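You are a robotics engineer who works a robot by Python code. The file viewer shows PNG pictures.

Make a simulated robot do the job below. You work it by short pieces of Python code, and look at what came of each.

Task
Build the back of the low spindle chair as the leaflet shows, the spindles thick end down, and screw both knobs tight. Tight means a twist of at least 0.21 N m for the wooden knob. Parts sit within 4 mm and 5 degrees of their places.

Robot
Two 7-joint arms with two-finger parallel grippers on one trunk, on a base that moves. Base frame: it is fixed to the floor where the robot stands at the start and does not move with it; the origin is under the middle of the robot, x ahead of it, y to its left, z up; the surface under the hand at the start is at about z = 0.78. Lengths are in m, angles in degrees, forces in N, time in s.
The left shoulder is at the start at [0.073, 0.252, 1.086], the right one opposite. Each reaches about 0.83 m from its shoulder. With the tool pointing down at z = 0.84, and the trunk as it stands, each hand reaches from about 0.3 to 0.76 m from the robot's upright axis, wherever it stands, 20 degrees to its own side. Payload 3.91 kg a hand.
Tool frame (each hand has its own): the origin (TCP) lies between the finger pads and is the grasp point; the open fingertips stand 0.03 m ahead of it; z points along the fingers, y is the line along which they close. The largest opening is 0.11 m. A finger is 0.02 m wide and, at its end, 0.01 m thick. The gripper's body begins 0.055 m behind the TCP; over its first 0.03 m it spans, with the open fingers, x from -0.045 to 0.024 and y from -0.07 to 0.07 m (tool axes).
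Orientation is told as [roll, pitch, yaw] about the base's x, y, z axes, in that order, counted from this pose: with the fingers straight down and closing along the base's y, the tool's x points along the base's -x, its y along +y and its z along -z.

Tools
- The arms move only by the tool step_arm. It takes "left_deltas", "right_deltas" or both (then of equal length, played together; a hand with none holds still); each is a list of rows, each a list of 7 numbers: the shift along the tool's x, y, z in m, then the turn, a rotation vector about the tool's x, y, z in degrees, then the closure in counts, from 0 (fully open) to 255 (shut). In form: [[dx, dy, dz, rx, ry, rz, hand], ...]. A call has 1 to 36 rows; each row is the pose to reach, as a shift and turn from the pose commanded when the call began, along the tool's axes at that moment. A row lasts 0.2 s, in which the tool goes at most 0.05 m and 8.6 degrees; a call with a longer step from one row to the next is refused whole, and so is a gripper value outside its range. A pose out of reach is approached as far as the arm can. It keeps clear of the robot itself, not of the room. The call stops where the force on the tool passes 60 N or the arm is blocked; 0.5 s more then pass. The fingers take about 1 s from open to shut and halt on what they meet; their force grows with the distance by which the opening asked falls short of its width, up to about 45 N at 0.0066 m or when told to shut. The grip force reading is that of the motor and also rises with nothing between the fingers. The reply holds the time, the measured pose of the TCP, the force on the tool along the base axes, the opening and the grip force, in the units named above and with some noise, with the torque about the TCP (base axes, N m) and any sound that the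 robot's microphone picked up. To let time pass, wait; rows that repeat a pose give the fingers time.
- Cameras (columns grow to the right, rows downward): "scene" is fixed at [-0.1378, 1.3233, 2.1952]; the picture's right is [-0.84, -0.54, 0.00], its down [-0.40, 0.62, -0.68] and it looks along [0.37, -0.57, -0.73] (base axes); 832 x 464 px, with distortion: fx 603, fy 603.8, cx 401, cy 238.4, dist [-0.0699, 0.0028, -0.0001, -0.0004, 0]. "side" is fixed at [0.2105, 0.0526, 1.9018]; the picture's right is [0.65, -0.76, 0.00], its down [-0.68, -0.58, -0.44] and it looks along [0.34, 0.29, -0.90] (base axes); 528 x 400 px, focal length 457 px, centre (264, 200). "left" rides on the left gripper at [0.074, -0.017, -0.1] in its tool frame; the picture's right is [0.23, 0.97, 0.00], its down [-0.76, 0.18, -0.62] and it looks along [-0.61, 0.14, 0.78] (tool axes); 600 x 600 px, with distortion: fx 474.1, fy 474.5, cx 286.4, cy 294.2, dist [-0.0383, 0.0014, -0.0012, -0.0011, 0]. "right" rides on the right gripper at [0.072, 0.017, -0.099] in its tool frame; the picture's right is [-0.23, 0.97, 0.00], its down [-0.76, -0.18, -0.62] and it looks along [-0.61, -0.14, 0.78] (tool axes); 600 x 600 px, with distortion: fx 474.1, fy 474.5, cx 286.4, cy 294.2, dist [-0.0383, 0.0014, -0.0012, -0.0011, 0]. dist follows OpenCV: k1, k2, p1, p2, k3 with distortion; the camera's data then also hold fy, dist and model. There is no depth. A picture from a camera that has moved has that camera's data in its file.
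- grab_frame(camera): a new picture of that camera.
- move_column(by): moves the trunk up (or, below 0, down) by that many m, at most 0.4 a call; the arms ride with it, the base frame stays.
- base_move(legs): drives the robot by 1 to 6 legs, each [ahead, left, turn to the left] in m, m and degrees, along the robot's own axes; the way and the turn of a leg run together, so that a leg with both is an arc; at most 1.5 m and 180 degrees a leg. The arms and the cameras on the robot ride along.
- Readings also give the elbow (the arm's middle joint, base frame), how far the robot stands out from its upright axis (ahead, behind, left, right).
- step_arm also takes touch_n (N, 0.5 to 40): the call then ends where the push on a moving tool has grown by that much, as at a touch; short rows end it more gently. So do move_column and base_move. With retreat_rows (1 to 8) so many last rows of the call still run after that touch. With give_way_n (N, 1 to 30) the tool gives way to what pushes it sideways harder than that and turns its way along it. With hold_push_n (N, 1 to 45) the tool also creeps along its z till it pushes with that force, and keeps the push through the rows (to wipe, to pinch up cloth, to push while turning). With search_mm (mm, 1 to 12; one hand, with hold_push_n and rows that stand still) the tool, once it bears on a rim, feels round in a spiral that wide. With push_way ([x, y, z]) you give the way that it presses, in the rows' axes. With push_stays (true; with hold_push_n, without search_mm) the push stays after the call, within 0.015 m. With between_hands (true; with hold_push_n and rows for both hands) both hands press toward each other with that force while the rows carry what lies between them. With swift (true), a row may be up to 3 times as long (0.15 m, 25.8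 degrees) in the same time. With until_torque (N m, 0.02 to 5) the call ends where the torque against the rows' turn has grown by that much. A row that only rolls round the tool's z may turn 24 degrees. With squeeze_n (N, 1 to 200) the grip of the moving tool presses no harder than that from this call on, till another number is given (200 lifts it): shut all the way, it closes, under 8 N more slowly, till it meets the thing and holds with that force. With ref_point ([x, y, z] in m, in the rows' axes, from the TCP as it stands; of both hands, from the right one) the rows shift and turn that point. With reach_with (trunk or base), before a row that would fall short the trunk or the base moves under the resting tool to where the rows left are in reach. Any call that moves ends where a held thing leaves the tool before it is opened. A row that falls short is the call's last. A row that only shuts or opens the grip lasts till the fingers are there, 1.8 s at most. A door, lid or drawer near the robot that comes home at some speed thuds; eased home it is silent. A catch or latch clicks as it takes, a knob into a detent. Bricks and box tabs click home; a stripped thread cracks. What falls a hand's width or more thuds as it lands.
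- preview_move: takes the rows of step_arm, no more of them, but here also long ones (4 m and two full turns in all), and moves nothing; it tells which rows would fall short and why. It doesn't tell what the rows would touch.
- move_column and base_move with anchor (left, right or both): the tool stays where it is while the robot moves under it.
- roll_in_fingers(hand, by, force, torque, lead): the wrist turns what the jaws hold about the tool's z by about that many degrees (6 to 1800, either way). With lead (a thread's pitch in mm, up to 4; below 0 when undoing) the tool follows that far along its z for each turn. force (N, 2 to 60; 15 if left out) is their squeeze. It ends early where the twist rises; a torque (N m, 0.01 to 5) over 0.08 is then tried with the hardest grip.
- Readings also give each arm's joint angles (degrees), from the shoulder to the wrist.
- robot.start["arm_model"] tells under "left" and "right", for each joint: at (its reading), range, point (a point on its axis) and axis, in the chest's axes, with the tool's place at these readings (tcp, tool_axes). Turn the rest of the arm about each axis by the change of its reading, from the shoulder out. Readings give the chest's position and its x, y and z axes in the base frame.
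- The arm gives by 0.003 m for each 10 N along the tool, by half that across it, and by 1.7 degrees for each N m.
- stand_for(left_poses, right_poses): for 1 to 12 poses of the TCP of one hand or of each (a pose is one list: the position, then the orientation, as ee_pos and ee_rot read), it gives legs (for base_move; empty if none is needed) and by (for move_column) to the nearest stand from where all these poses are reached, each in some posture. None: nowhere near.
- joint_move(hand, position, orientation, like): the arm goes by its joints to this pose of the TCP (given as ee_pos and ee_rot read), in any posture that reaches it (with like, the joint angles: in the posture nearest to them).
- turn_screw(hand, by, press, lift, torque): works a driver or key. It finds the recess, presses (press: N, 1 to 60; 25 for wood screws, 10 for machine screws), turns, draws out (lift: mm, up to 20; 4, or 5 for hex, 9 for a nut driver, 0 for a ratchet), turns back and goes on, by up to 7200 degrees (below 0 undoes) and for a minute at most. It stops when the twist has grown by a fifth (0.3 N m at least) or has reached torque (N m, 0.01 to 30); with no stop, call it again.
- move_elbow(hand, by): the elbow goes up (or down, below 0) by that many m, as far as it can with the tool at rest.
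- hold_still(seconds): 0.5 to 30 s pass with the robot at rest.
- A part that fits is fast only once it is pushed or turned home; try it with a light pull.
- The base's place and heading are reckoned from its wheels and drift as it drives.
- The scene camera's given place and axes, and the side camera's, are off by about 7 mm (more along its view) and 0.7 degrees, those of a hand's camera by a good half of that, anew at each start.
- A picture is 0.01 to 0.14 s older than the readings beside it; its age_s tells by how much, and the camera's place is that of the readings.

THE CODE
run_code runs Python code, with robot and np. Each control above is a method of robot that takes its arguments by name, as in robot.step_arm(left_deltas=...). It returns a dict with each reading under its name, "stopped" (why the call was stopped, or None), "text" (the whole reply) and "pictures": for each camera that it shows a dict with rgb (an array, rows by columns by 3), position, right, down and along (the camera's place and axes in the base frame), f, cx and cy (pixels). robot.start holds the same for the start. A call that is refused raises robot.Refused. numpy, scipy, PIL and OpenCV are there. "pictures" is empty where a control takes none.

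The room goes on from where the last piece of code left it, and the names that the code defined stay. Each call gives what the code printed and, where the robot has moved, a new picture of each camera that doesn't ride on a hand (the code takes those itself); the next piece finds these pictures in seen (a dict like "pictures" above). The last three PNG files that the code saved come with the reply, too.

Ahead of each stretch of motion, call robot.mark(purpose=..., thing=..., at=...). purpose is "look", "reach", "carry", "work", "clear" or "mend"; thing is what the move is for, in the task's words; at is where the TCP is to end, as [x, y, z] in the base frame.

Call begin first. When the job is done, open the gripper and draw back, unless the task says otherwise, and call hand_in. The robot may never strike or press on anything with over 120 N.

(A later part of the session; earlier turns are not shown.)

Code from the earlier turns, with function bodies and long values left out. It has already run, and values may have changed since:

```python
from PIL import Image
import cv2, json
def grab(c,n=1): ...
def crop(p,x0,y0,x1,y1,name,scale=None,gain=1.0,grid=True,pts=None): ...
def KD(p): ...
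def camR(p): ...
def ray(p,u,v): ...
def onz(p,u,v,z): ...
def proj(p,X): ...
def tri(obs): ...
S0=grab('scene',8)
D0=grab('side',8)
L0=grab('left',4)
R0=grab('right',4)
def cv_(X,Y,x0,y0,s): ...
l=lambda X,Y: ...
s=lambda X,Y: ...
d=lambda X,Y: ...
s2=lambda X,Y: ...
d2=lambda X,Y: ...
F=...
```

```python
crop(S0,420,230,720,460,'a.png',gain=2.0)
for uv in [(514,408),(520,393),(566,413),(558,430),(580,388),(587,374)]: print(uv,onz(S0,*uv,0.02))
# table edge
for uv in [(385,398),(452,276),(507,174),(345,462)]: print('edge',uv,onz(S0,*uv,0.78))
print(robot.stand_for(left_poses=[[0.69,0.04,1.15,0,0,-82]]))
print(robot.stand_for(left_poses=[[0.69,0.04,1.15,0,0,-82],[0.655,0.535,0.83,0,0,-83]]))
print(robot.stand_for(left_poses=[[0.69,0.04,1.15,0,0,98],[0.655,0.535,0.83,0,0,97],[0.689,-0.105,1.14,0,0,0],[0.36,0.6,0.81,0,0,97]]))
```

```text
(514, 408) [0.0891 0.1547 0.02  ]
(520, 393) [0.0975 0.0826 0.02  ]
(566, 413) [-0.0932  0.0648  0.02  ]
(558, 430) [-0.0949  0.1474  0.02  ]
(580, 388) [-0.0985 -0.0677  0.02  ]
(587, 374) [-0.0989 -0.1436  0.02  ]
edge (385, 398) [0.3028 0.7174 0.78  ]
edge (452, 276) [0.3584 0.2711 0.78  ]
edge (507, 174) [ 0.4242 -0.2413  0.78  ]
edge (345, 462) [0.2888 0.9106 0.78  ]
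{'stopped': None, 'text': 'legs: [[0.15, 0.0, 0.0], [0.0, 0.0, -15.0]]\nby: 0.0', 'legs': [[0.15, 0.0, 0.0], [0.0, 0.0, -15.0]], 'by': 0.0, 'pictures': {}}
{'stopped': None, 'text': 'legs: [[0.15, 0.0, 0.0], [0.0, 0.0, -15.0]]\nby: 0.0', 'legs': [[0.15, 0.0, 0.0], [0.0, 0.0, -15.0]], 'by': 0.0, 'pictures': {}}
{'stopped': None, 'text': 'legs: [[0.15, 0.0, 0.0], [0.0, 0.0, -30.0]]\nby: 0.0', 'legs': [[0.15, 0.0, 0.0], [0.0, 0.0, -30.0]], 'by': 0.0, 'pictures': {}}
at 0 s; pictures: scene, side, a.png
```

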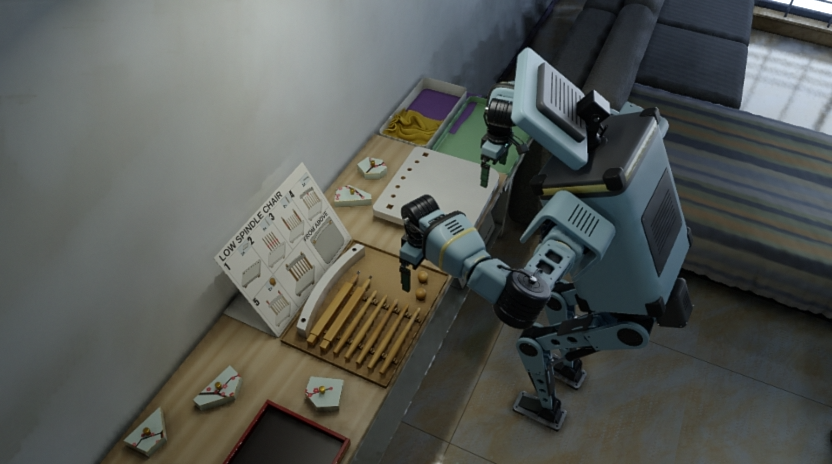

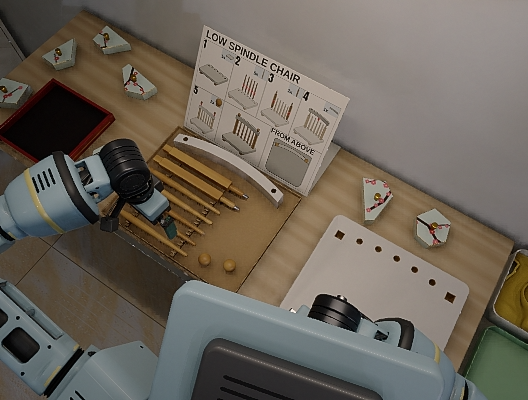

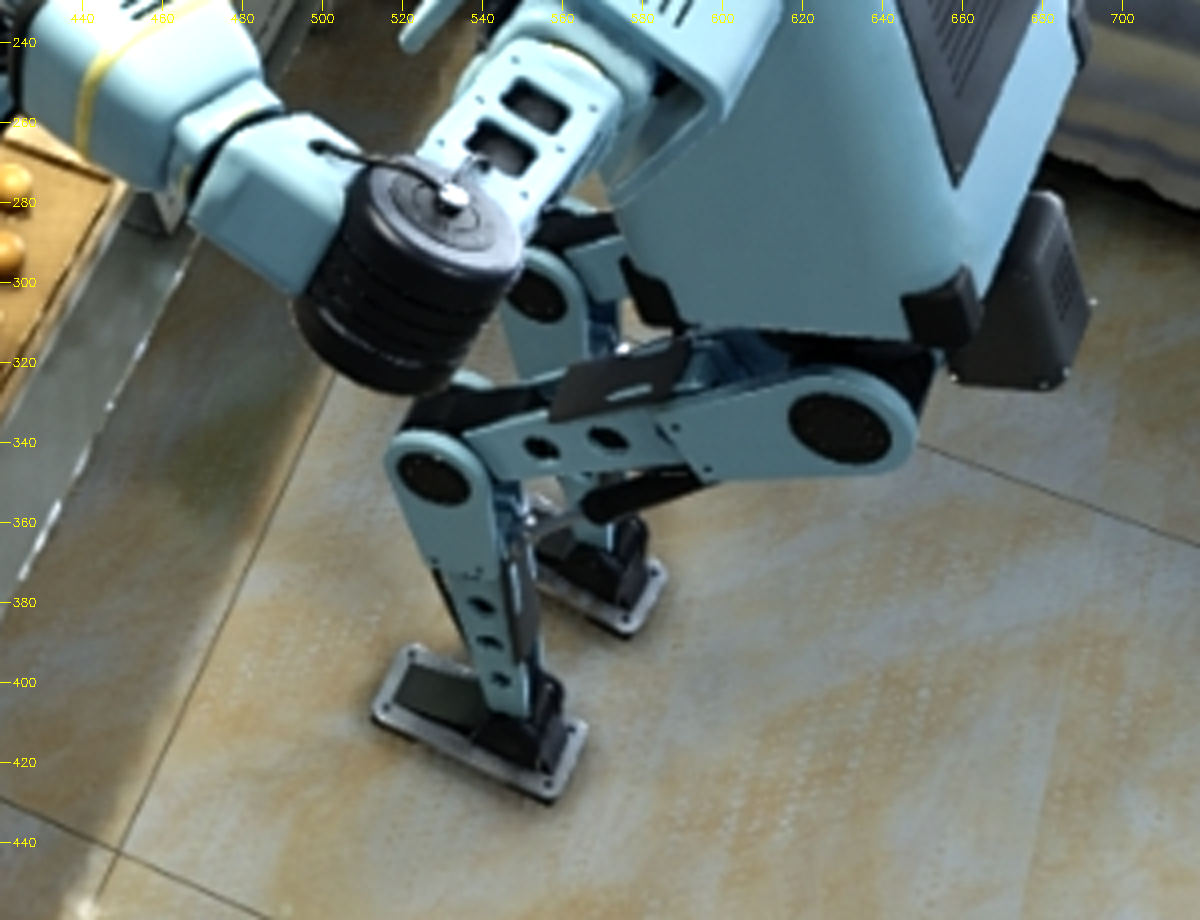

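```python
from scipy.spatial.transform import Rotation as Rot, Slerp
from scipy.optimize import least_squares
AM=robot.start['arm_model']
R00=np.diag([-1.,1,-1])
def rpy2R(r): return Rot.from_euler('xyz',r,degrees=True).as_matrix()@R00
def R2rpy(R): return Rot.from_matrix(R@R00.T).as_euler('xyz',degrees=True)
def Rz(a): return Rot.from_euler('z',a,degrees=True).as_matrix()
def Ry(a): return Rot.from_euler('y',a,degrees=True).as_matrix()
def Rx(a): return Rot.from_euler('x',a,degrees=True).as_matrix()
def fk(h,q):
    m=AM[h]; R=np.eye(3); t=np.zeros(3); pts=[]
    for i in range(7):
        p=np.array(m['point'][i]); a=np.array(m['axis'][i]); a=a/np.linalg.norm(a)
        pts.append(R@p+t)
        Ri=Rot.from_rotvec(a*np.radians(q[i]-m['at'][i])).as_matrix()
        t=t+R@(p-Ri@p); R=R@Ri
    return R@np.array(m['tcp'])+t, R@np.array(m['tool_axes']).T, pts
CH0=(np.array(robot.start['chest position']),np.array(robot.start['chest axes']).T)
def chest(dx=0,dy=0,hd=0,dz=0): return (Rz(hd)@CH0[0]+np.array([dx,dy,dz]),Rz(hd)@CH0[1])
def ik(h,p,R,ch,q0,w=0.002):
    pc=ch[1].T@(np.array(p)-ch[0]); Rc=ch[1].T@R; rg=np.array(AM[h]['range'],float)
    q0=np.clip(q0,rg[:,0]+3,rg[:,1]-3)
    def f(q):
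        a,b,_=fk(h,q); return np.r_[(a-pc)*10,Rot.from_matrix(b@Rc.T).as_rotvec()*2,w*np.radians(q-q0)]
    r=least_squares(f,q0,bounds=(rg[:,0]+2,rg[:,1]-2),x_scale=50)
    a,b,pts=fk(h,r.x); return r.x,np.linalg.norm(a-pc),ch[1]@pts[3]+ch[0],ch[1]@pts[5]+ch[0]
p,R,_=fk('left',robot.start['left_joint angles']); print(CH0[1]@p+CH0[0],R2rpy(CH0[1]@R))
# front of the table: white dashed lower edge
def plane(p,a,b):
    o,d1=ray(p,*a); _,d2=ray(p,*b); n=np.cross(d1,d2); return n/np.linalg.norm(n),o
n1,o1=plane(S0,cv_(1112,520,270,230,6),cv_(935,862,270,230,6)); n2,o2=plane(D0,cv_(140,813,110,110,6),cv_(458,1030,110,110,6))
for y in (0,0.3,0.6):
    print('lower edge',np.linalg.solve(np.array([n1,n2,[0,1,0]]),[n1@o1,n2@o2,y]))
def toolR(psi,down):  # fingers point along heading psi, 'down' degrees under level, camera on top
    return Rz(psi)@Ry(down-90)@R00@Rz(180) if False else np.array([Rz(psi)@np.array(v) for v in ([np.sin(np.radians(down)),0,np.cos(np.radians(down))],[0,-1,0],[np.cos(np.radians(down)),0,-np.sin(np.radians(down))])]).T
print(np.linalg.det(toolR(0,30)), R2rpy(toolR(97,60)))
poses=[('sp1',[0.355,0.575,0.82],toolR(97,60)),('sp5',[0.495,0.59,0.82],toolR(97,60)),('p2',[0.575,0.59,0.82],toolR(97,60)),
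('h1',[0.65,0.136,0.94],toolR(-20,30)),('h5',[0.68,-0.053,0.94],toolR(-20,30)),('HR',[0.675,-0.105,0.95],toolR(8,30)),('HL',[0.635,0.18,0.95],toolR(8,30)),
('rail',[0.655,0.535,0.845],rpy2R([0,0,97])),('railUp',[0.69,0.04,1.17],rpy2R([0,0,98])),('kA',[0.39,0.40,0.83],rpy2R([0,0,0])),('kL',[0.648,0.183,1.16],rpy2R([0,0,0])),('kR',[0.689,-0.105,1.16],rpy2R([0,0,0]))]
for st in [(0.15,0,0),(0.18,-0.04,-10),(0.18,0,-15)]:
    print(st); q=np.array(robot.start['left_joint angles'])
    for n,p,R in poses:
        q,e,el,wr=ik('left',p,R,chest(*st),q); print(' ',n,np.round(q),round(e,4),el)
```

```text
[0.3576 0.4797 1.0322] [-0.0679 -0.0703  0.0373]
lower edge [0.4894 0.     0.0192]
lower edge [ 0.4586  0.3    -0.0102]
lower edge [ 0.4278  0.6    -0.0397]
1.0 [ -0.  30. -83.]
(0.15, 0, 0)
  sp1 [ 33. 125. -58. 138.  50. -54. -27.] 0.0 [0.2316 0.5402 1.2556]
  sp5 [ 39.  98. -33. 117.  61. -82. -51.] 0.0 [0.2437 0.5842 1.1199]
  p2 [  58.   76.  -35.  102.   50. -100.  -65.] 0.0 [0.2887 0.5717 1.0124]
  h1 [  82.   47.  -59.  139.   21.  -77. -121.] 0.0 [0.4243 0.4789 0.945 ]
  h5 [  90.   12.  -70.  115.   10.  -88. -118.] 0.0 [0.514  0.292  0.9264]
  HR [  93.  -10.  -73.   94.   -3. -112. -103.] 0.0 [0.5126 0.164  0.9446]
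  HL [  82.   39.  -60.  141.    9. -109. -107.] 0.0 [0.4482 0.4413 0.927 ]
  rail [ -18.  145.  -11.   83.  -20.   42. -103.] 0.0 [0.4439 0.4482 1.2427]
  railUp [-28. 145.  90.  97. -64.  83. -17.] 0.0772 [0.4711 0.4187 1.2358]
  kA [ -64.   74.   77.  142.  -99.   79. -144.] 0.0182 [0.1596 0.5805 1.0844]
  kL [ -27.  145.   90.   89.  -63.  107. -122.] 0.0041 [0.4689 0.4187 1.2395]
  kR [ -31.  145.   90.  106.  -67.   62. -106.] 0.1504 [0.4787 0.4187 1.2224]
(0.18, -0.04, -10)
  sp1 [ 44. 133. -91. 133.  34. -36. -21.] 0.0 [0.2941 0.465  1.2841]
  sp5 [ 41. 122. -65. 118.  65. -49. -44.] 0.0 [0.3327 0.4904 1.2395]
  p2 [ 39. 111. -49. 107.  71. -61. -53.] 0.0 [0.3552 0.5084 1.1884]
  h1 [ -64.  101.   84.  142.   31.  -51. -109.] 0.0471 [0.4435 0.4954 1.0751]
  h5 [-64. 145.  84. 135.  21. -87. -87.] 0.0052 [0.6087 0.3097 1.0588]
  HR [-64. 145.  88. 134.  26. -93. -75.] 0.0739 [0.609  0.3096 1.0609]
  HL [ -52.  124.   75.  142.   37. -104.  -74.] 0.0586 [0.5467 0.4158 1.105 ]
  rail [-64.  84.  86.  90. -89.  81. -79.] 0.0 [0.3504 0.5256 1.0839]
  railUp [-26. 145.  90.  91. -61. 106. -12.] 0.0096 [0.5621 0.3178 1.2468]
  kA [ -64.   41.   74.  142.  -98.   77. -167.] 0.0172 [0.1091 0.4729 1.0971]
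  kL [ -21.  124.   89.  104.  -60.  113. -116.] 0.0 [0.5049 0.4216 1.2163]
  kR [ -28.  145.   90.  101.  -63.   82. -101.] 0.0763 [0.5679 0.3168 1.2376]
(0.18, 0, -15)
  sp1 [  49.  135. -101.  139.   26.  -39.  -13.] 0.0 [0.3125 0.4909 1.2882]
  sp5 [ 45. 126. -73. 126.  60. -48. -35.] 0.0 [0.3583 0.5101 1.2548]
  p2 [ 43. 117. -59. 115.  70. -58. -44.] 0.0 [0.3828 0.5261 1.2143]
  h1 [ -64.  105.   86.  142.   34.  -61. -105.] 0.0624 [0.5093 0.4971 1.0743]
  h5 [-64. 145.  84. 135.  21. -90. -84.] 0.0104 [0.6376 0.311  1.0589]
  HR [-64. 145.  88. 133.  27. -95. -73.] 0.0785 [0.6378 0.3108 1.0612]
  HL [ -46.  133.   68.  142.   44. -113.  -59.] 0.0594 [0.6098 0.3775 1.1304]
  rail [  -0.  139.  -45.   99.   -3.   32. -123.] 0.0 [0.5124 0.413  1.28  ]
  railUp [-25. 145.  90.  91. -61. 106.  -6.] 0.0065 [0.591  0.3234 1.2481]
  kA [ -64.   35.   72.  142.  -95.   76. -169.] 0.0348 [0.1225 0.4972 1.0979]
  kL [ -18.  123.   87.  108.  -58.  112. -109.] 0.0 [0.5348 0.439  1.2198]
  kR [-28. 145.  90. 100. -63.  83. -97.] 0.075 [0.5983 0.3214 1.2363]
at 0 s; pictures: none, as the robot has not moved
```

```python
def interp(p0,R0,p1,R1,n):
    rv=Rot.from_matrix(R0.T@R1).as_rotvec()
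    return [(np.array(p0)+(np.array(p1)-np.array(p0))*t,R0@Rot.from_rotvec(rv*t).as_matrix()) for t in np.linspace(0,1,n+1)[1:]]
def chain(h,poses,ch,q,n=6):
    p,R,_=fk(h,q); p=ch[1]@p+ch[0]; R=ch[1]@R
    for nm,p1,R1 in poses:
        em=0
        for a,b in interp(p,R,p1,R1,n):
            q,e,el,wr=ik(h,a,b,ch,q,w=0.01); em=max(em,e)
        ee=np.degrees(np.linalg.norm(Rot.from_matrix((ch[1]@fk(h,q)[1]).T@R1).as_rotvec()))
        print(' ',nm,np.round(q),round(em,4),round(ee,1),np.round(el,2)); p,R=np.array(p1),R1
    return q
PK=toolR(-83,120)
q0=np.array(robot.start['left_joint angles'])
for st in [(0.15,0,0),(0.17,-0.05,0)]:
    print(st)
    chain('left',[('sp1',[0.355,0.575,0.82],PK),('up',[0.45,0.45,1.0],toolR(-70,90)),('h1',[0.65,0.136,0.94],toolR(-30,30)),('h5',[0.68,-0.053,0.94],toolR(-30,30)),('HR',[0.675,-0.105,0.95],toolR(8,30)),('HL',[0.635,0.18,0.95],toolR(8,30)),('up',[0.5,0.45,1.0],toolR(-70,90)),('p2',[0.575,0.59,0.82],PK),
('rail',[0.655,0.535,0.845],rpy2R([0,0,97])),('railUp',[0.69,0.04,1.17],rpy2R([0,0,98])),('kA',[0.39,0.40,0.83],rpy2R([0,0,0])),('kL',[0.648,0.183,1.16],rpy2R([0,0,0])),('kR',[0.689,-0.105,1.16],rpy2R([0,0,0]))],chest(*st),q0)
```

```text
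(0.15, 0, 0)
  sp1 [ 63. 118. -75. 138.  51. -68. 140.] 0.0 0.0 [0.16 0.56 1.2 ]
  up [ 75. 112. -33. 131. 110. -90. 138.] 0.0 0.0 [0.16 0.57 1.18]
  h1 [-16. 145.  23. 136. 162.  41. 140.] 0.0102 6.2 [0.45 0.43 1.26]
  h5 [-64. 145.  70. 122. 162.  45. 108.] 0.0542 23.8 [0.51 0.42 1.05]
  HR [-64. 145.  70. 128. 162.  63. 117.] 0.1315 44.0 [0.51 0.42 1.05]
  HL [-64. 131.  61. 142. 162.  94. 111.] 0.1029 22.8 [0.46 0.49 1.05]
  up [ 37. 137. -18. 124. 129. -60. 122.] 0.0354 0.0 [0.23 0.49 1.33]
  p2 [-14. 140. -12. 102.  93. -42. 135.] 0.0 0.0 [0.42 0.47 1.24]
  rail [-18. 126.  12.  83. 124. -55.  99.] 0.0 0.0 [0.39 0.52 1.2 ]
  railUp [-28. 145.  90.  97. 116. -83. 163.] 0.0773 21.0 [0.47 0.42 1.24]
  kA [-60.  74.  73. 142.  81. -80.  36.] 0.0305 4.8 [0.16 0.58 1.08]
  kL [ -27.  145.   90.   89.  117. -107.   58.] 0.0148 1.1 [0.47 0.42 1.24]
  kR [-31. 145.  90. 106. 113. -62.  74.] 0.1505 36.9 [0.48 0.42 1.22]
(0.17, -0.05, 0)
  sp1 [ 69. 122. -83. 131.  51. -60. 131.] 0.0 0.0 [0.15 0.5  1.21]
  up [ 78. 121. -42. 127. 112. -85. 124.] 0.0 0.0 [0.15 0.5  1.21]
  h1 [ -8. 145.  13. 141. 162.  41. 142.] 0.0028 0.9 [0.44 0.39 1.28]
  h5 [-52. 145.  57. 127. 162.  50. 118.] 0.0333 20.2 [0.53 0.37 1.11]
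  HR [-64. 145.  67. 132. 162.  74. 116.] 0.1016 39.4 [0.53 0.37 1.05]
  HL [-64. 123.  60. 142. 162.  89. 110.] 0.0768 19.9 [0.44 0.47 1.05]
  up [ 44. 135. -28. 120. 127. -63. 114.] 0.0351 0.0 [0.22 0.45 1.31]
  p2 [ -9. 130. -14.  99.  87. -46. 128.] 0.0 0.0 [0.4  0.46 1.23]
  rail [-16. 120.  12.  79. 121. -59.  93.] 0.0 0.0 [0.39 0.49 1.18]
  railUp [-27. 145.  90.  94. 117. -92. 161.] 0.0506 13.7 [0.49 0.37 1.24]
  kA [-57.  61.  72. 142.  78. -82.  24.] 0.0135 1.6 [0.11 0.51 1.07]
  kL [ -30.  138.   95.   93.  115. -113.   57.] 0.0087 0.0 [0.47 0.4  1.22]
  kR [-29. 145.  90. 105. 116. -70.  73.] 0.1176 30.5 [0.49 0.37 1.23]
at 0 s; pictures: none, as the robot has not moved
```

```python
from scipy.optimize import brentq
def rotv(a,t):
    a=a/np.linalg.norm(a); K=np.array([[0,-a[2],a[1]],[a[2],0,-a[0]],[-a[1],a[0],0]]); return np.eye(3)+np.sin(t)*K+(1-np.cos(t))*K@K
def sp1(k,u,v):
    u=u-k*(k@u); v=v-k*(k@v); return np.arctan2(k@np.cross(u,v),u@v)
def dec3(R,a,b,c):
    a,b,c=[x/np.linalg.norm(x) for x in (a,b,c)]
    v=R@c; ab=a@b
    al=(ab*(b@c)-a@v)/(ab*ab-1); be=(ab*(a@v)-b@c)/(ab*ab-1); cr=np.cross(a,b)
    g2=(1-al*al-be*be-2*al*be*ab)/(cr@cr); out=[]
    for sg in (1,-1):
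        z=al*a+be*b+sg*np.sqrt(max(g2,0))*cr
        t2=sp1(b,c,z); t1=sp1(a,z,v); R3=(rotv(a,t1)@rotv(b,t2)).T@R
        u=np.cross(c,b); out.append(np.degrees([t1,t2,sp1(c,u,R3@u)]))
    return out
wrap=lambda x:(x+180)%360-180
def allik(h,p,R,ch,sw=range(-20,181,10),margin=3):
    # swivel 0: elbow straight down, 90: level and outward, 180: up
    m=AM[h]; ax=[np.array(a)/np.linalg.norm(a) for a in m['axis']]; P_=[np.array(x) for x in m['point']]; at=np.array(m['at']); rg=np.array(m['range'],float)
    T0=np.array(m['tool_axes']).T; wl=T0.T@(P_[5]-np.array(m['tcp']))
    pc=ch[1].T@(np.array(p)-ch[0]); Rc=ch[1].T@R; w=pc+Rc@wl-P_[1]
    W=lambda q4:P_[3]+rotv(ax[3],np.radians(q4-at[3]))@(P_[5]-P_[3])-P_[1]
    f=lambda q4:np.linalg.norm(W(q4))-np.linalg.norm(w)
    if f(15)*f(rg[3,1])>0: return []
    q4=brentq(f,15,rg[3,1]); w0=W(q4); u0=w0/np.linalg.norm(w0); e0=P_[3]-P_[1]; e0n=e0-u0*(u0@e0); e0n/=np.linalg.norm(e0n)
    u=w/np.linalg.norm(w); dn=ch[1].T@np.array([0,0,-1.]); dn-=u*(u@dn); dn/=np.linalg.norm(dn); out=[]
    for s_ in sw:
        e=rotv(u,np.radians(s_ if h=='left' else -s_))@dn
        Rs=np.array([u,e,np.cross(u,e)]).T@np.array([u0,e0n,np.cross(u0,e0n)])
        Rw=(Rs@rotv(ax[3],np.radians(q4-at[3]))).T@Rc@T0.T
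        for a in dec3(Rs,*ax[:3]):
            for b in dec3(Rw,*ax[4:]):
                q=wrap(at+np.r_[a,q4-at[3],b])
                if np.all(q>rg[:,0]+margin) and np.all(q<rg[:,1]-margin): out.append((s_,q,ch[1]@(P_[1]+Rs@e0)+ch[0]))
    return out
def show(h,nm,p,R,ch,sw=range(0,151,15)):
    print(nm)
    for s_,q,el in allik(h,p,R,ch,sw): print('    ',s_,np.round(q).astype(int),np.round(el,2))
ch=chest(0.15,0,0)
show('left','start',robot.start['left_ee_pos'],rpy2R([0,0,0]),CH0)
show('left','pick camTop',[0.425,0.58,0.82],toolR(-83,120),ch)
for psi in (-82,-45,8): show('left',f'h3 camTop {psi}',[0.675,0.04,0.94],toolR(psi,30),ch)
```

```text
start
     90 [  54  103   -7  116  108 -100   24] [0.07 0.58 1.16]
     90 [  54  103   -7  116  -72  100 -156] [0.07 0.58 1.16]
     105 [ 49 115 -10 116 115 -87  20] [0.06 0.56 1.22]
     105 [  49  115  -10  116  -65   87 -160] [0.06 0.56 1.22]
     120 [ 43 127 -14 116 123 -76  13] [0.06 0.52 1.28]
     120 [  43  127  -14  116  -57   76 -167] [0.06 0.52 1.28]
     135 [ 38 139 -19 116 133 -66   4] [0.07 0.48 1.33]
pick camTop
     75 [ -13   60   39  129   39 -108  108] [0.14 0.55 0.96]
     75 [ -13   60   39  129 -141  108  -72] [0.14 0.55 0.96]
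     90 [-34  69  51 129  47 -98 118] [0.14 0.57 1.03]
     90 [ -34   69   51  129 -133   98  -62] [0.14 0.57 1.03]
     90 [ 146  111 -129  129   47  -98  118] [0.14 0.57 1.03]
     90 [ 146  111 -129  129 -133   98  -62] [0.14 0.57 1.03]
     105 [107 105 -99 129  53 -87 127] [0.16 0.58 1.1 ]
     105 [ 107  105  -99  129 -127   87  -53] [0.16 0.58 1.1 ]
     120 [ 60 108 -62 129  58 -76 135] [0.2  0.58 1.16]
     120 [  60  108  -62  129 -122   76  -45] [0.2  0.58 1.16]
     135 [ 32 116 -43 129  60 -64 143] [0.24 0.56 1.21]
     135 [  32  116  -43  129 -120   64  -37] [0.24 0.56 1.21]
     150 [ 16 126 -36 129  62 -52 151] [0.29 0.53 1.25]
     150 [  16  126  -36  129 -118   52  -29] [0.29 0.53 1.25]
h3 camTop -82
     0 [  64   -4   -6  106   60 -103  139] [0.43 0.23 0.82]
     0 [  64   -4   -6  106 -120  103  -41] [0.43 0.23 0.82]
     15 [ 66   8 -15 106  69 -92 144] [0.44 0.29 0.83]
     15 [  66    8  -15  106 -111   92  -36] [0.44 0.29 0.83]
     30 [ 70  19 -26 106  77 -81 148] [0.45 0.35 0.86]
     30 [  70   19  -26  106 -103   81  -32] [0.45 0.35 0.86]
     45 [ 77  28 -38 106  85 -68 150] [0.46 0.39 0.89]
     45 [ 77  28 -38 106 -95  68 -30] [0.46 0.39 0.89]
     60 [ 86  36 -53 106  94 -56 150] [0.47 0.43 0.94]
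     60 [ 86  36 -53 106 -86  56 -30] [0.47 0.43 0.94]
     75 [ 99  42 -71 106 104 -44 148] [0.48 0.45 1.  ]
     75 [ 99  42 -71 106 -76  44 -32] [0.48 0.45 1.  ]
     90 [115  44 -91 106 118 -32 141] [0.48 0.46 1.06]
     90 [115  44 -91 106 -62  32 -39] [0.48 0.46 1.06]
     105 [ 130   41 -111  106  142  -23  124] [0.49 0.45 1.12]
     105 [ 130   41 -111  106  -38   23  -56] [0.49 0.45 1.12]
     105 [-50 139  69 106 142 -23 124] [0.49 0.45 1.12]
     105 [-50 139  69 106 -38  23 -56] [0.49 0.45 1.12]
     120 [ 143   36 -129  106    2   19  -90] [0.49 0.43 1.18]
     135 [ 152   27 -143  106 -139  -23   57] [0.49 0.39 1.22]
     135 [ 152   27 -143  106   41   23 -123] [0.49 0.39 1.22]
h3 camTop -45
     0 [ 53  -6 -15 124  25 -91 165] [0.38 0.21 0.79]
     0 [  53   -6  -15  124 -155   91  -15] [0.38 0.21 0.79]
     15 [  57    6  -23  124 -149   84   -3] [0.4  0.28 0.8 ]
     30 [  63   17  -32  124 -145   77    9] [0.42 0.34 0.83]
     45 [  72   27  -43  124   38  -69 -160] [0.44 0.39 0.87]
     45 [  72   27  -43  124 -142   69   20] [0.44 0.39 0.87]
     60 [  83   36  -57  124   39  -60 -148] [0.46 0.43 0.92]
     60 [  83   36  -57  124 -141   60   32] [0.46 0.43 0.92]
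     75 [  98   41  -74  124   38  -52 -135] [0.47 0.45 0.99]
     75 [  98   41  -74  124 -142   52   45] [0.47 0.45 0.99]
     90 [ 115   43  -93  124   34  -44 -120] [0.49 0.46 1.06]
     90 [ 115   43  -93  124 -146   44   60] [0.49 0.46 1.06]
     105 [ 131   40 -112  124   26  -37 -102] [0.49 0.44 1.13]
     105 [ 131   40 -112  124 -154   37   78] [0.49 0.44 1.13]
     105 [ -49  140   68  124   26  -37 -102] [0.49 0.44 1.13]
     105 [ -49  140   68  124 -154   37   78] [0.49 0.44 1.13]
     120 [ 145   33 -128  124   13  -32  -79] [0.5  0.42 1.19]
     135 [ 156   24 -141  124   -3  -31  -53] [0.49 0.37 1.24]
h3 camTop 8
     0 [  51  -16  -36  119  -40  -94 -155] [0.36 0.14 0.8 ]
     0 [ 51 -16 -36 119 140  94  25] [0.36 0.14 0.8 ]
     15 [  60   -6  -43  119  -31 -102 -144] [0.4  0.19 0.81]
     15 [ 60  -6 -43 119 149 102  36] [0.4  0.19 0.81]
     30 [  69    2  -51  119  -21 -108 -132] [0.44 0.24 0.83]
     30 [ 69   2 -51 119 159 108  48] [0.44 0.24 0.83]
     45 [  79    9  -60  119  -10 -111 -118] [0.48 0.28 0.88]
     75 [ 103   17  -83  119   15 -110  -90] [0.54 0.32 0.99]
     90 [ 116   17  -95  119   26 -106  -76] [0.55 0.32 1.06]
     90 [ 116   17  -95  119 -154  106  104] [0.55 0.32 1.06]
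     105 [ 129   15 -107  119   35  -99  -65] [0.55 0.31 1.12]
     105 [ 129   15 -107  119 -145   99  115] [0.55 0.31 1.12]
     120 [ 141   10 -118  119   43  -90  -54] [0.54 0.28 1.19]
     120 [ 141   10 -118  119 -137   90  126] [0.54 0.28 1.19]
     135 [ 151    3 -128  119   49  -81  -45] [0.52 0.25 1.24]
     135 [ 151    3 -128  119 -131   81  135] [0.52 0.25 1.24]
     150 [ 161   -5 -136  119   53  -70  -36] [0.49 0.2  1.28]
     150 [ 161   -5 -136  119 -127   71  144] [0.49 0.2  1.28]
at 0 s; pictures: none, as the robot has not moved
```

```python
def rng(h,nm,p,R,ch):
    o=[x for x in allik(h,p,R,ch,range(0,181,10)) if x[1][5]<0 and x[1][0]>-0]
    if not o: print('  ',nm,'none'); return
    mid=min(o,key=lambda x:abs(x[0]-100))
    print('  ',nm,[x[0] for x in o],np.round(mid[1]).astype(int),np.round(mid[2],2))
def flipR(R): return R@np.diag([-1.,-1,1])
def chest2(dx,dy,hd,up):
    if not up: return chest(dx,dy,hd)
    return (Rz(hd)@np.array([0.0,0,1.25])+np.array([dx,dy,0]),Rz(hd)@Ry(8))
for st in [(0.15,-0.05,0,0),(0.15,-0.12,8,0),(0.19,-0.08,0,0),(0.2,-0.08,0,1)]:
    ch=chest2(*st); print(st)
    for nm,p,R in [('sp1',[0.355,0.575,0.82],PK),('sp5',[0.495,0.59,0.82],PK),('h1',[0.665,0.15,0.94],toolR(-82,30)),('h5',[0.69,-0.04,0.94],toolR(-82,30)),('HL',[0.645,0.2,0.95],toolR(-82,30)),
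      ('p2b',[0.575,0.59,0.82],toolR(97,60)),('HRb',[0.675,-0.105,0.95],flipR(toolR(8,30))),('HRb up',[0.675,-0.105,1.0],flipR(toolR(8,30))),
      ('rail',[0.655,0.535,0.845],rpy2R([0,0,-83])),('railUp',[0.69,0.04,1.17],rpy2R([0,0,-82])),('kA',[0.39,0.40,0.83],rpy2R([0,0,0])),('kL',[0.648,0.183,1.15],rpy2R([0,0,-30])),('kR',[0.689,-0.105,1.15],rpy2R([0,0,-60]))]:
        rng('left',nm,p,R,ch)
```

```text
(0.15, -0.05, 0, 0)
   sp1 [70, 80, 90, 100, 110, 120, 130, 140, 150, 160, 170] [ 122  122 -111  129   48  -85  112] [0.07 0.5  1.07]
   sp5 [0, 60, 70, 80, 100, 110, 120, 130, 140, 150] [ 129   97 -115  109   55  -86  115] [0.21 0.54 1.07]
   h1 [10, 20, 30, 40, 50, 60, 70, 80, 90, 100] [ 128   64 -108  105  148  -42  106] [0.4  0.49 1.1 ]
   h5 [0, 10, 20, 30, 40, 50, 60, 70, 80, 90, 100, 110, 130] [ 125   37 -104  101  131  -25  133] [0.51 0.38 1.1 ]
   HL [20, 30, 40, 50, 60, 70, 80, 90, 100] [ 134   71 -113  106  151  -48  102] [0.36 0.51 1.1 ]
   p2b [0, 10, 50, 60, 70, 80, 90, 100, 110] [107  83 -92  95  59 -86 -66] [0.29 0.53 1.07]
   HRb [20, 30, 40, 80, 90, 100, 110, 120, 130, 140, 150] [ 125    0 -101  104   36 -103  111] [0.56 0.17 1.1 ]
   HRb up [20, 90, 100, 110, 120, 130, 140, 150] [ 129    1  -96  105   40 -104  108] [0.55 0.18 1.13]
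   rail [50, 60, 70, 80, 90, 100, 110] [ 125   72 -106   74   95  -80  -82] [0.35 0.51 1.09]
   railUp [100, 110, 120] [ 151   16  -90   68  115 -108  -26] [0.51 0.26 1.25]
   kA none
   kL [90, 100] [ 159   40 -101   90  119 -104   21] [0.44 0.39 1.25]
   kR [100, 110, 120, 130, 140, 150] [ 147   -8  -85   46  109 -108   -2] [0.51 0.12 1.23]
(0.15, -0.12, 8, 0)
   sp1 [0, 10, 30, 40, 50, 60, 80, 90, 100, 110, 120, 130, 140, 150, 160, 170] [ 123  107 -110  114   52  -80  104] [0.07 0.45 1.07]
   sp5 [0, 10, 20, 30, 40, 50, 60, 70, 80, 90, 100, 110] [106  83 -91  92  58 -81 105] [0.21 0.47 1.07]
   h1 [10, 20, 30, 40, 50, 60, 70, 80, 90, 100] [ 125   56 -105   92  153  -54   98] [0.36 0.43 1.09]
   h5 [0, 10, 20, 30, 40, 50, 60, 70, 80, 90, 100, 130, 140] [ 124   34 -103   93  144  -34  116] [0.46 0.34 1.1 ]
   HL [20, 30, 40, 50, 60, 70, 80, 90, 100] [ 128   62 -107   91  155  -60   95] [0.33 0.44 1.1 ]
   p2b [0, 10, 20, 30, 40, 50, 60, 70, 80, 90, 100, 110, 120] [113  69 -97  75  61 -80 -78] [0.29 0.46 1.06]
   HRb [10, 20, 30, 40, 50, 60, 70, 80, 90, 100, 110, 120, 130, 140, 150, 160] [ 125    3 -101  108   33  -97  107] [0.52 0.17 1.11]
   HRb up [20, 30, 40, 60, 70, 80, 90, 100, 110, 120, 130, 140, 150] [129   4 -96 109  38 -98 104] [0.52 0.18 1.13]
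   rail [0, 10, 20, 30, 40, 50, 60, 70, 80, 90, 100, 110, 120, 130] [ 119   53 -100   45   97  -82 -100] [0.37 0.42 1.08]
   railUp [100, 110, 120, 130] [ 151   12  -91   61  114 -109  -37] [0.47 0.22 1.25]
   kA [80, 90, 100, 110, 120, 130, 140, 150, 160] [108 103 -92 128  83 -77  18] [0.1  0.46 1.09]
   kL [90, 100, 110] [ 156   36 -101   80  117 -105    8] [0.4  0.34 1.25]
   kR [100, 110, 120, 130, 140, 150] [ 147   -9  -85   45  109 -108   -9] [0.48 0.1  1.23]
(0.19, -0.08, 0, 0)
   sp1 [0, 40, 70, 80, 90, 100, 110, 120, 130, 140, 150, 160, 170] [ 121  130 -110  127   47  -80  103] [0.07 0.45 1.07]
   sp5 [0, 50, 60, 80, 90, 100, 110, 120, 130, 140, 150, 160] [ 125  104 -111  110   54  -83  110] [0.21 0.5  1.07]
   h1 [20, 30, 40, 50, 60, 70, 80, 90, 100] [ 132   72 -113  112  148  -43  105] [0.39 0.48 1.1 ]
   h5 [0, 10, 20, 30, 40, 50, 60, 70, 80, 90, 100, 110, 130] [ 126   45 -105  112  126  -23  138] [0.52 0.39 1.1 ]
   HL [20, 30, 40, 50, 60, 70, 80, 90, 100] [ 145   79 -124  112  151  -50  100] [0.35 0.49 1.11]
   p2b [0, 10, 20, 30, 40, 50, 60, 70, 80, 90, 100, 110, 120, 130] [ 18  88  -3  97  57 -84 -70] [0.29 0.51 1.07]
   HRb [10, 20, 100, 110, 120, 130, 140, 150] [ 125    3 -101  116   37 -109  116] [0.6  0.16 1.11]
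   HRb up [100, 110, 120, 130, 140] [ 130    4  -95  116   42 -110  113] [0.59 0.17 1.14]
   rail [50, 60, 70, 80, 90, 100, 110] [ 129   79 -110   78   94  -79  -85] [0.35 0.49 1.09]
   railUp [100, 110] [ 154   24  -91   81  119 -107  -21] [0.53 0.28 1.26]
   kA none
   kL [90, 100, 120] [ 166   47 -106   99  122 -103   21] [0.44 0.4  1.26]
   kR [90, 100, 110, 120, 130] [ 148    2  -85   66  113 -106    9] [0.56 0.16 1.24]
(0.2, -0.08, 0, 1)
   sp1 [0, 10, 130, 140] [  96  101 -141  107   37  -57  135] [0.18 0.5  1.23]
   sp5 [0, 10, 20, 30, 40, 50, 100, 110, 120, 130] [  3  73 -23  87  41 -71 114] [0.24 0.49 1.14]
   h1 [0, 10, 20, 30, 40, 50, 60, 70, 80, 90, 100] [ 74  60 -93  91 148 -43  86] [0.4  0.44 1.17]
   h5 [0, 10, 20, 30, 40, 50, 60, 70, 80, 90, 100, 130] [  83   36 -106   89  146  -22  100] [0.5  0.34 1.17]
   HL [10, 20, 30, 40, 50, 60, 70, 80, 90, 100, 110] [ 69  67 -87  92 147 -49  84] [0.36 0.47 1.17]
   p2b [0, 10, 20, 30, 40, 50, 60, 70, 80, 90, 100, 110, 120, 130] [ 43  68 -62  71  47 -70 -69] [0.32 0.47 1.13]
   HRb [0, 10, 20, 30, 40, 50, 60, 70, 80, 90, 100, 110, 120, 130, 140] [  87    1 -115   98   20  -95  120] [0.54 0.15 1.17]
   HRb up [0, 10, 20, 30, 40, 50, 60, 70, 80, 90, 100, 110, 120, 130, 140, 150] [  92    3 -111  103   25  -98  118] [0.55 0.16 1.2 ]
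   rail [0, 10, 20, 30, 40, 50, 60, 70, 80, 90, 100, 110, 120, 130, 140] [ 67  61 -80  50  89 -67 -95] [0.38 0.45 1.15]
   railUp [80, 90, 100, 110, 120, 130, 140] [116  27 -97  88 106 -92 -21] [0.52 0.29 1.34]
   kA [120, 130] [ 100  100 -140  122   60  -52   33] [0.18 0.5  1.22]
   kL [80, 90, 100, 110, 120, 130] [ 123   50 -106  105  106  -89   22] [0.44 0.41 1.34]
   kR [70, 80, 90, 100, 110, 120, 130, 140, 150, 160] [112   4 -94  72 104 -92   8] [0.54 0.17 1.32]
at 0 s; pictures: none, as the robot has not moved
```

```python
rs=[robot.grab_frame(camera='left') for i in range(8)]
print(rs[0]['text'])
for r in rs: print(r.get('left_ee_pos'),r.get('left_ee_rot'),r['pictures']['left']['position'],r['pictures']['left']['along'],r['pictures']['left']['right'])
for h,p in (('left',L0),('right',R0)):
    T=np.array(robot.start[h+'_ee_pos']); R=rpy2R(robot.start[h+'_ee_rot'])
    print(h,R.T@(p['position']-T),R.T@camR(p))
    pts=[T+R@np.array([x,y,0.03]) for x in(-.01,.01) for y in(-.055,.055)]
    uv=proj(p,pts); print(uv)
    a=crop(p,20,120,180,300,'x.png',scale=4,gain=2.0,pts=uv); b=crop(p,420,120,580,300,'x.png',scale=4,gain=2.0,pts=uv)
    Image.fromarray(np.hstack([a,b])).save(h+'.png')
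for uv in [(700,265),(830,320),(520,225)]: print(onz(S0,*uv,0.0))
```

```text
taken
None None [0.2843 0.4625 1.1319] [ 0.6082  0.1406 -0.7812] [-0.2271  0.9738 -0.0016]
None None [0.2843 0.4625 1.1319] [ 0.6082  0.1406 -0.7812] [-0.2271  0.9738 -0.0016]
None None [0.2843 0.4625 1.1319] [ 0.6082  0.1406 -0.7812] [-0.2271  0.9738 -0.0016]
None None [0.2843 0.4625 1.1319] [ 0.6082  0.1406 -0.7812] [-0.2271  0.9738 -0.0016]
None None [0.2843 0.4625 1.1319] [ 0.6082  0.1406 -0.7812] [-0.2271  0.9738 -0.0016]
None None [0.2843 0.4625 1.1319] [ 0.6082  0.1406 -0.7812] [-0.2271  0.9738 -0.0016]
None None [0.2843 0.4625 1.1319] [ 0.6082  0.1406 -0.7812] [-0.2271  0.9738 -0.0016]
None None [0.2843 0.4625 1.1319] [ 0.6082  0.1406 -0.7812] [-0.2271  0.9738 -0.0016]
left [ 0.0741 -0.0169 -0.0992] [[ 0.2288 -0.7603 -0.608 ]
 [ 0.9735  0.1786  0.143 ]
 [-0.0001 -0.6246  0.781 ]]
[[105.0183 218.2038]
 [433.9462 282.7409]
 [104.9859 158.1604]
 [459.9305 234.0504]]
right [ 0.0733  0.015  -0.0983] [[-0.2276 -0.7626 -0.6055]
 [ 0.9738 -0.1779 -0.1419]
 [ 0.0005 -0.6219  0.7831]]
[[141.9128 282.9509]
 [474.119  218.2947]
 [115.9379 233.5873]
 [474.7126 157.6786]]
[-0.3498 -1.0198  0.    ]
[-0.958  -1.0181  0.    ]
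[ 0.5059 -0.7858  0.    ]
at 0 s; pictures: left.png, x.png, right.png
```

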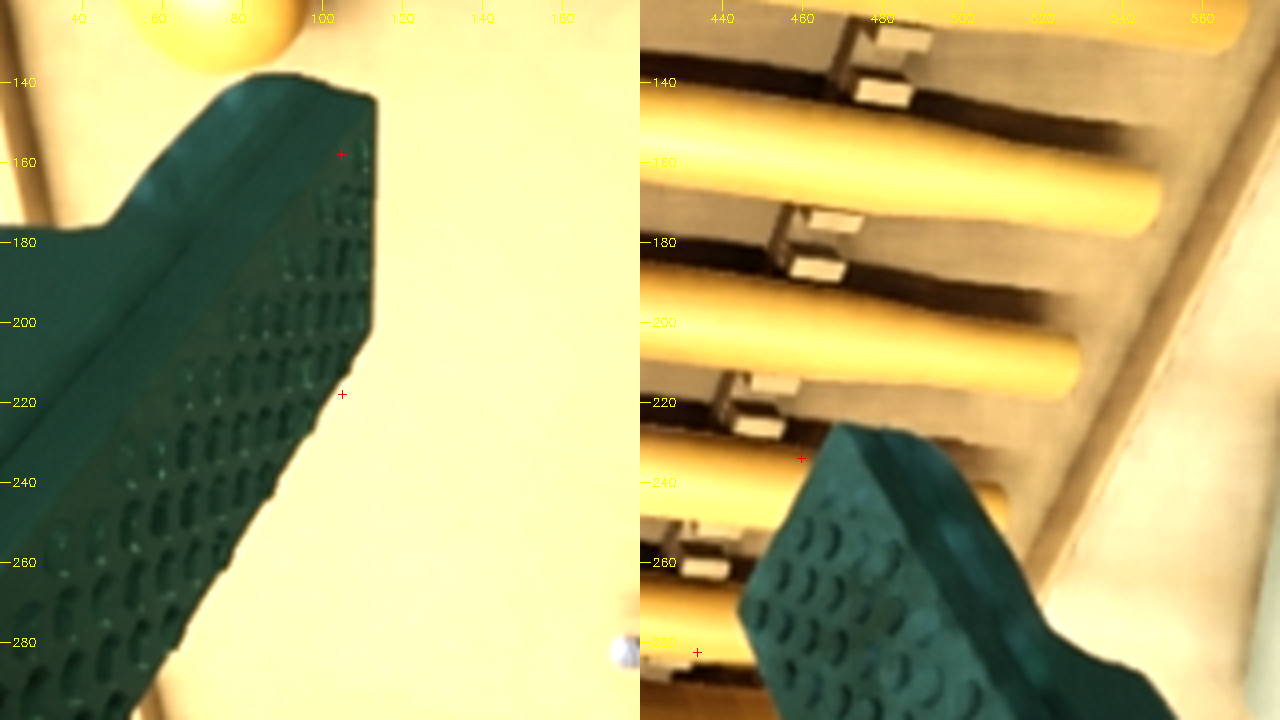

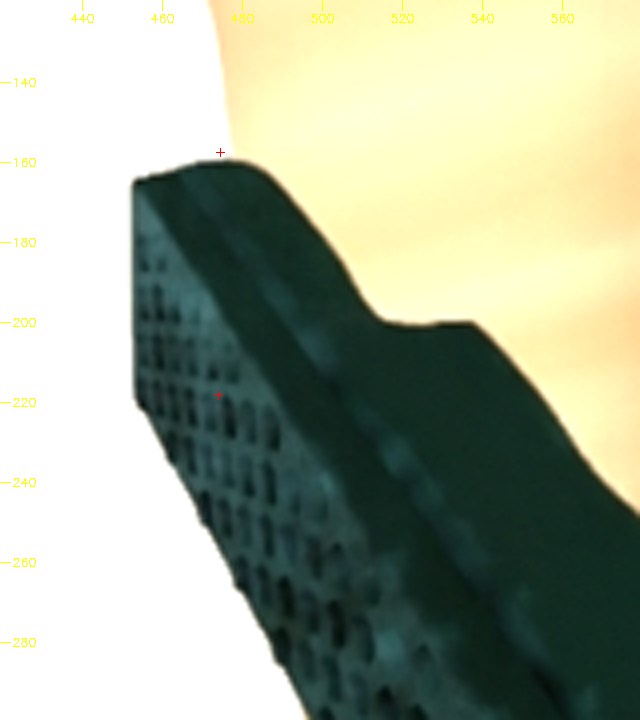

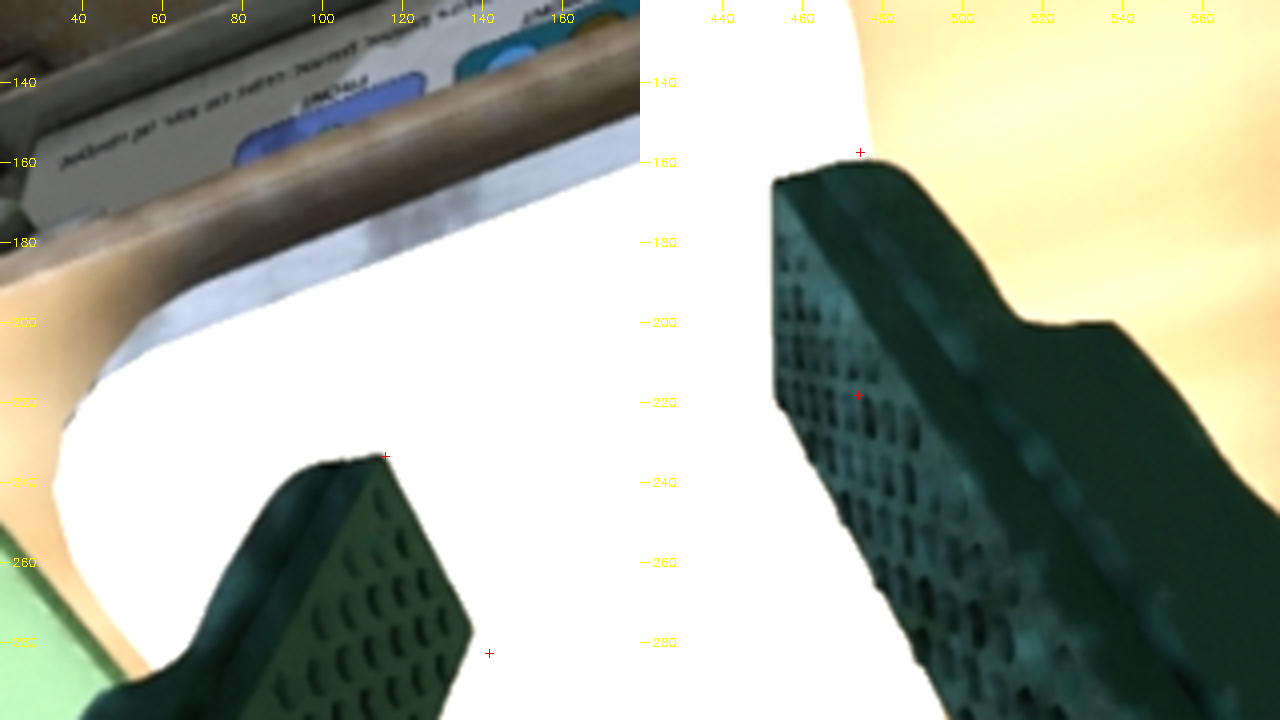

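```python
EG={}
for h,p in (('left',L0),('right',R0)):
    T=CH0[1]@np.array(AM[h]['tcp'])+CH0[0]; R=CH0[1]@np.array(AM[h]['tool_axes']).T; u,_,v=np.linalg.svd(R); R=u@v
    EG[h]=(R.T@(p['position']-T),R.T@camR(p)); print(h,T,R2rpy(R),EG[h][0]); print(EG[h][1].T)
def tool_of(p):
    t,E=EG[p['cam']]; R=camR(p)@E.T; return np.array(p['position'])-R@t,R
CAL={c:np.zeros(6) for c in ('left','right','scene','side')}   # shift (camera axes) , rotvec (camera axes)
def cor(p,cal=None):
    c=(CAL if cal is None else cal)[p['cam']]; R=camR(p); q=dict(p)
    q['position']=np.array(p['position'])+R@c[:3]; R=R@Rot.from_rotvec(c[3:]).as_matrix()
    q['right'],q['down'],q['along']=R.T; return q
OBS={k:list(v) for k,v in F.items() if k not in('p1sR',)}
SIG={}
FING=[(L0,(1,-1),0.11,113.5,144.3),(L0,(-1,-1),0.11,112.7,201.5),(L0,(1,1),0.11,468.2,226.0),(L0,(-1,1),0.11,444.3,272.0),
      (R0,(1,-1),0.11,115.7,233.2),(R0,(-1,-1),0.11,137.7,277.5),(R0,(1,1),0.11,452.8,164.8),(R0,(-1,1),0.11,453.0,219.0)]
EXTRA=[]
def ba(verbose=True):
    global CAL,PT,FG
    ks=list(OBS); cs=list(CAL)
    x0=np.r_[np.concatenate([CAL[c] for c in cs]),0,0,0,np.concatenate([tri([(cor(p),u,v) for p,u,v in OBS[k]])[0] if len(OBS[k])>1 else PT[k] for k in ks])]
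    pics={id(o[0]):o[0] for k in ks for o in OBS[k]}; pics.update({id(f[0]):f[0] for f in FING})
    def f(x,rep=False):
        cal={c:x[6*i:6*i+6] for i,c in enumerate(cs)}; fg=x[24:27]; X=dict(zip(ks,x[27:].reshape(-1,3))); r=[]
        cp={i:cor(p,cal) for i,p in pics.items()}
        for c in cs:
            s_=(0.003,0.3) if c in('left','right') else (0.007,0.6)
            r+=list(cal[c][:3]/s_[0])+list(np.degrees(cal[c][3:])/s_[1])
        r+=list(fg/np.array([0.001,0.0007,0.0015]))
        by={}
        for k in ks:
            for p,u,v in OBS[k]: by.setdefault(id(p),[]).append((k,u,v))
        for i,ls in by.items():
            e=proj(cp[i],[X[k] for k,_,_ in ls])-np.array([[u,v] for _,u,v in ls])
            sg=np.array([SIG.get(k,1.0) for k,_,_ in ls])[:,None]*(0.8 if pics[i]['cam'] in('left','right') else 0.5)
            r+=list((e/sg).ravel())
            if rep: print(pics[i]['cam'],' '.join(f"{k}({a:.1f},{b:.1f})" for (k,_,_),(a,b) in zip(ls,e)))
        for p,(sx,sy),w,u,v in FING:
            T,R=tool_of(p); e=proj(cp[id(p)],T+R@np.array([sx*(0.01+fg[0]),sy*(w/2+fg[1]),0.03+fg[2]]))[0]-[u,v]; r+=list(e/1.2)
            if rep: print('fing',np.round(e,1),end=' ')
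        for g in EXTRA: r+=list(g(X))
        return np.array(r)
    r=least_squares(f,x0,x_scale=0.001,loss='soft_l1',f_scale=2.0)
    if verbose: f(r.x,True); print()
    CAL={c:r.x[6*i:6*i+6] for i,c in enumerate(cs)}; FG=r.x[24:27]; PT=dict(zip(ks,r.x[27:].reshape(-1,3)))
    sd=np.sqrt(np.diag(np.linalg.inv(r.jac.T@r.jac)))
    for i,c in enumerate(cs): print(c,np.round(CAL[c][:3]*1000,1),np.round(np.degrees(CAL[c][3:]),2),'sd',np.round(sd[6*i:6*i+3]*1000,1),np.round(np.degrees(sd[6*i+3:6*i+6]),2))
    print('finger',FG)
    if verbose:
        for i,k in enumerate(ks): print(k,PT[k],np.round(sd[27+3*i:30+3*i]*1000,1))
ba()
```

```text
left [0.3575 0.4796 1.032 ] [-0.093  -0.0078  0.0076] [ 0.0732 -0.0173 -0.0999]
[[ 0.227   0.9739 -0.    ]
 [-0.7607  0.1773 -0.6244]
 [-0.6081  0.1418  0.7811]]
right [0.3612 0.0556 1.0563] [-0.001   0.0049  0.0068] [ 0.0728  0.0153 -0.0987]
[[-0.2277  0.9737  0.0005]
 [-0.7626 -0.178  -0.6219]
 [-0.6055 -0.142   0.7831]]
left kA(0.2,-0.0) kB(-0.3,0.2) t1(0.1,-0.2) t2(0.1,0.1) t3(-0.1,0.1) t4(-0.2,0.0) t5(-0.3,0.0) b1(0.0,-0.0) b2(0.0,-0.0) b3(-0.0,0.1) p1(0.4,-0.2) p2(0.2,0.0)
scene kA(0.2,-0.2) kB(0.1,0.7) t1(-0.3,-0.2) t2(0.1,-0.0) t3(-0.1,0.1) t4(0.0,0.2) t5(-0.0,0.2) b1(-0.0,-0.0) b2(-0.0,-0.0) b3(0.1,0.1) p1(0.3,-0.3) p2(-0.1,-0.3) rhR(0.1,0.0) rhL(-0.1,-0.1) HL(-0.1,-0.0) h1(-0.1,-0.1) h2(-0.1,-0.1) h3(-0.0,-0.0) h4(0.0,0.0) h5(-0.0,-0.0) HR(0.0,0.0)
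side kA(0.2,0.0) kB(-0.1,-0.1) t1(0.1,-0.1) t2(0.1,0.1) t3(-0.1,0.1) t4(-0.1,-0.2) t5(-0.1,-0.2) p1(0.2,-0.2) p2(0.0,0.3) rhR(0.0,-0.1) rhL(-0.1,0.1) HL(-0.0,0.0) h1(-0.0,0.1) h2(-0.0,0.1) h3(-0.0,0.0) h4(0.0,-0.0) h5(-0.0,0.0) HR(0.0,-0.0)
fing [0.1 0.4] fing [-0.1  0.6] fing [ 0.7 -0.7] fing [-0.8 -0.3] fing [-0.5  0.6] fing [0.3 0.3] fing [-0.1  0. ] fing [ 0.4 -1. ] 
left [-1.8  2.1  2.5] [ 0.01  0.02 -0.59] sd [0.8 1.1 1.8] [0.28 0.27 0.18]
right [ 2.9  0.1 -7. ] [ 0.    0.13 -0.37] sd [0.9 1.1 1.9] [0.29 0.29 0.19]
scene [ 0.2  0.7 -2.1] [-0.06 -0.1   0.29] sd [6.3 6.5 6.6] [0.21 0.21 0.28]
side [2.  2.6 4.2] [-0.44  0.3   0.19] sd [6.3 6.2 5.4] [0.3  0.3  0.25]
finger [-0.0007 -0.0003  0.0006]
kA [0.3972 0.3972 0.8008] [1.8 1.3 4.5]
kB [0.4257 0.3396 0.8009] [1.9 1.7 4.2]
t1 [0.3779 0.4392 0.7942] [1.6 1.1 4.6]
t2 [0.4122 0.4438 0.7937] [1.9 1.2 4.6]
t3 [0.4484 0.4471 0.7917] [2.1 1.2 4.5]
t4 [0.4824 0.4514 0.7932] [2.3 1.3 4.4]
t5 [0.5166 0.4549 0.7938] [2.5 1.3 4.3]
b1 [0.3481 0.6764 0.8037] [1.5 2.  3.2]
b2 [0.3828 0.6806 0.8033] [1.6 2.1 3.2]
b3 [0.4172 0.6854 0.8027] [1.7 2.1 3.3]
p1 [0.557  0.4213 0.7997] [2.7 1.4 4.2]
p2 [0.5988 0.4264 0.7992] [2.8 1.5 4.1]
rhR [0.6466 0.3798 0.8263] [3.1 2.  4.7]
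rhL [0.6124 0.668  0.8288] [2.8 2.1 4.4]
HL [0.6541 0.1729 0.8345] [3.6 2.5 5.3]
h1 [0.6716 0.1253 0.8354] [3.8 2.8 5.6]
h2 [0.6847 0.0785 0.8342] [4.1 3.1 5.9]
h3 [0.6938 0.0301 0.8328] [4.3 3.4 6.2]
h4 [ 0.6985 -0.0178  0.8325] [4.6 3.8 6.5]
h5 [ 0.6988 -0.0667  0.8322] [4.8 4.2 6.8]
HR [ 0.6952 -0.1187  0.8299] [5.  4.7 7.2]
at 0 s; pictures: none, as the robot has not moved
```

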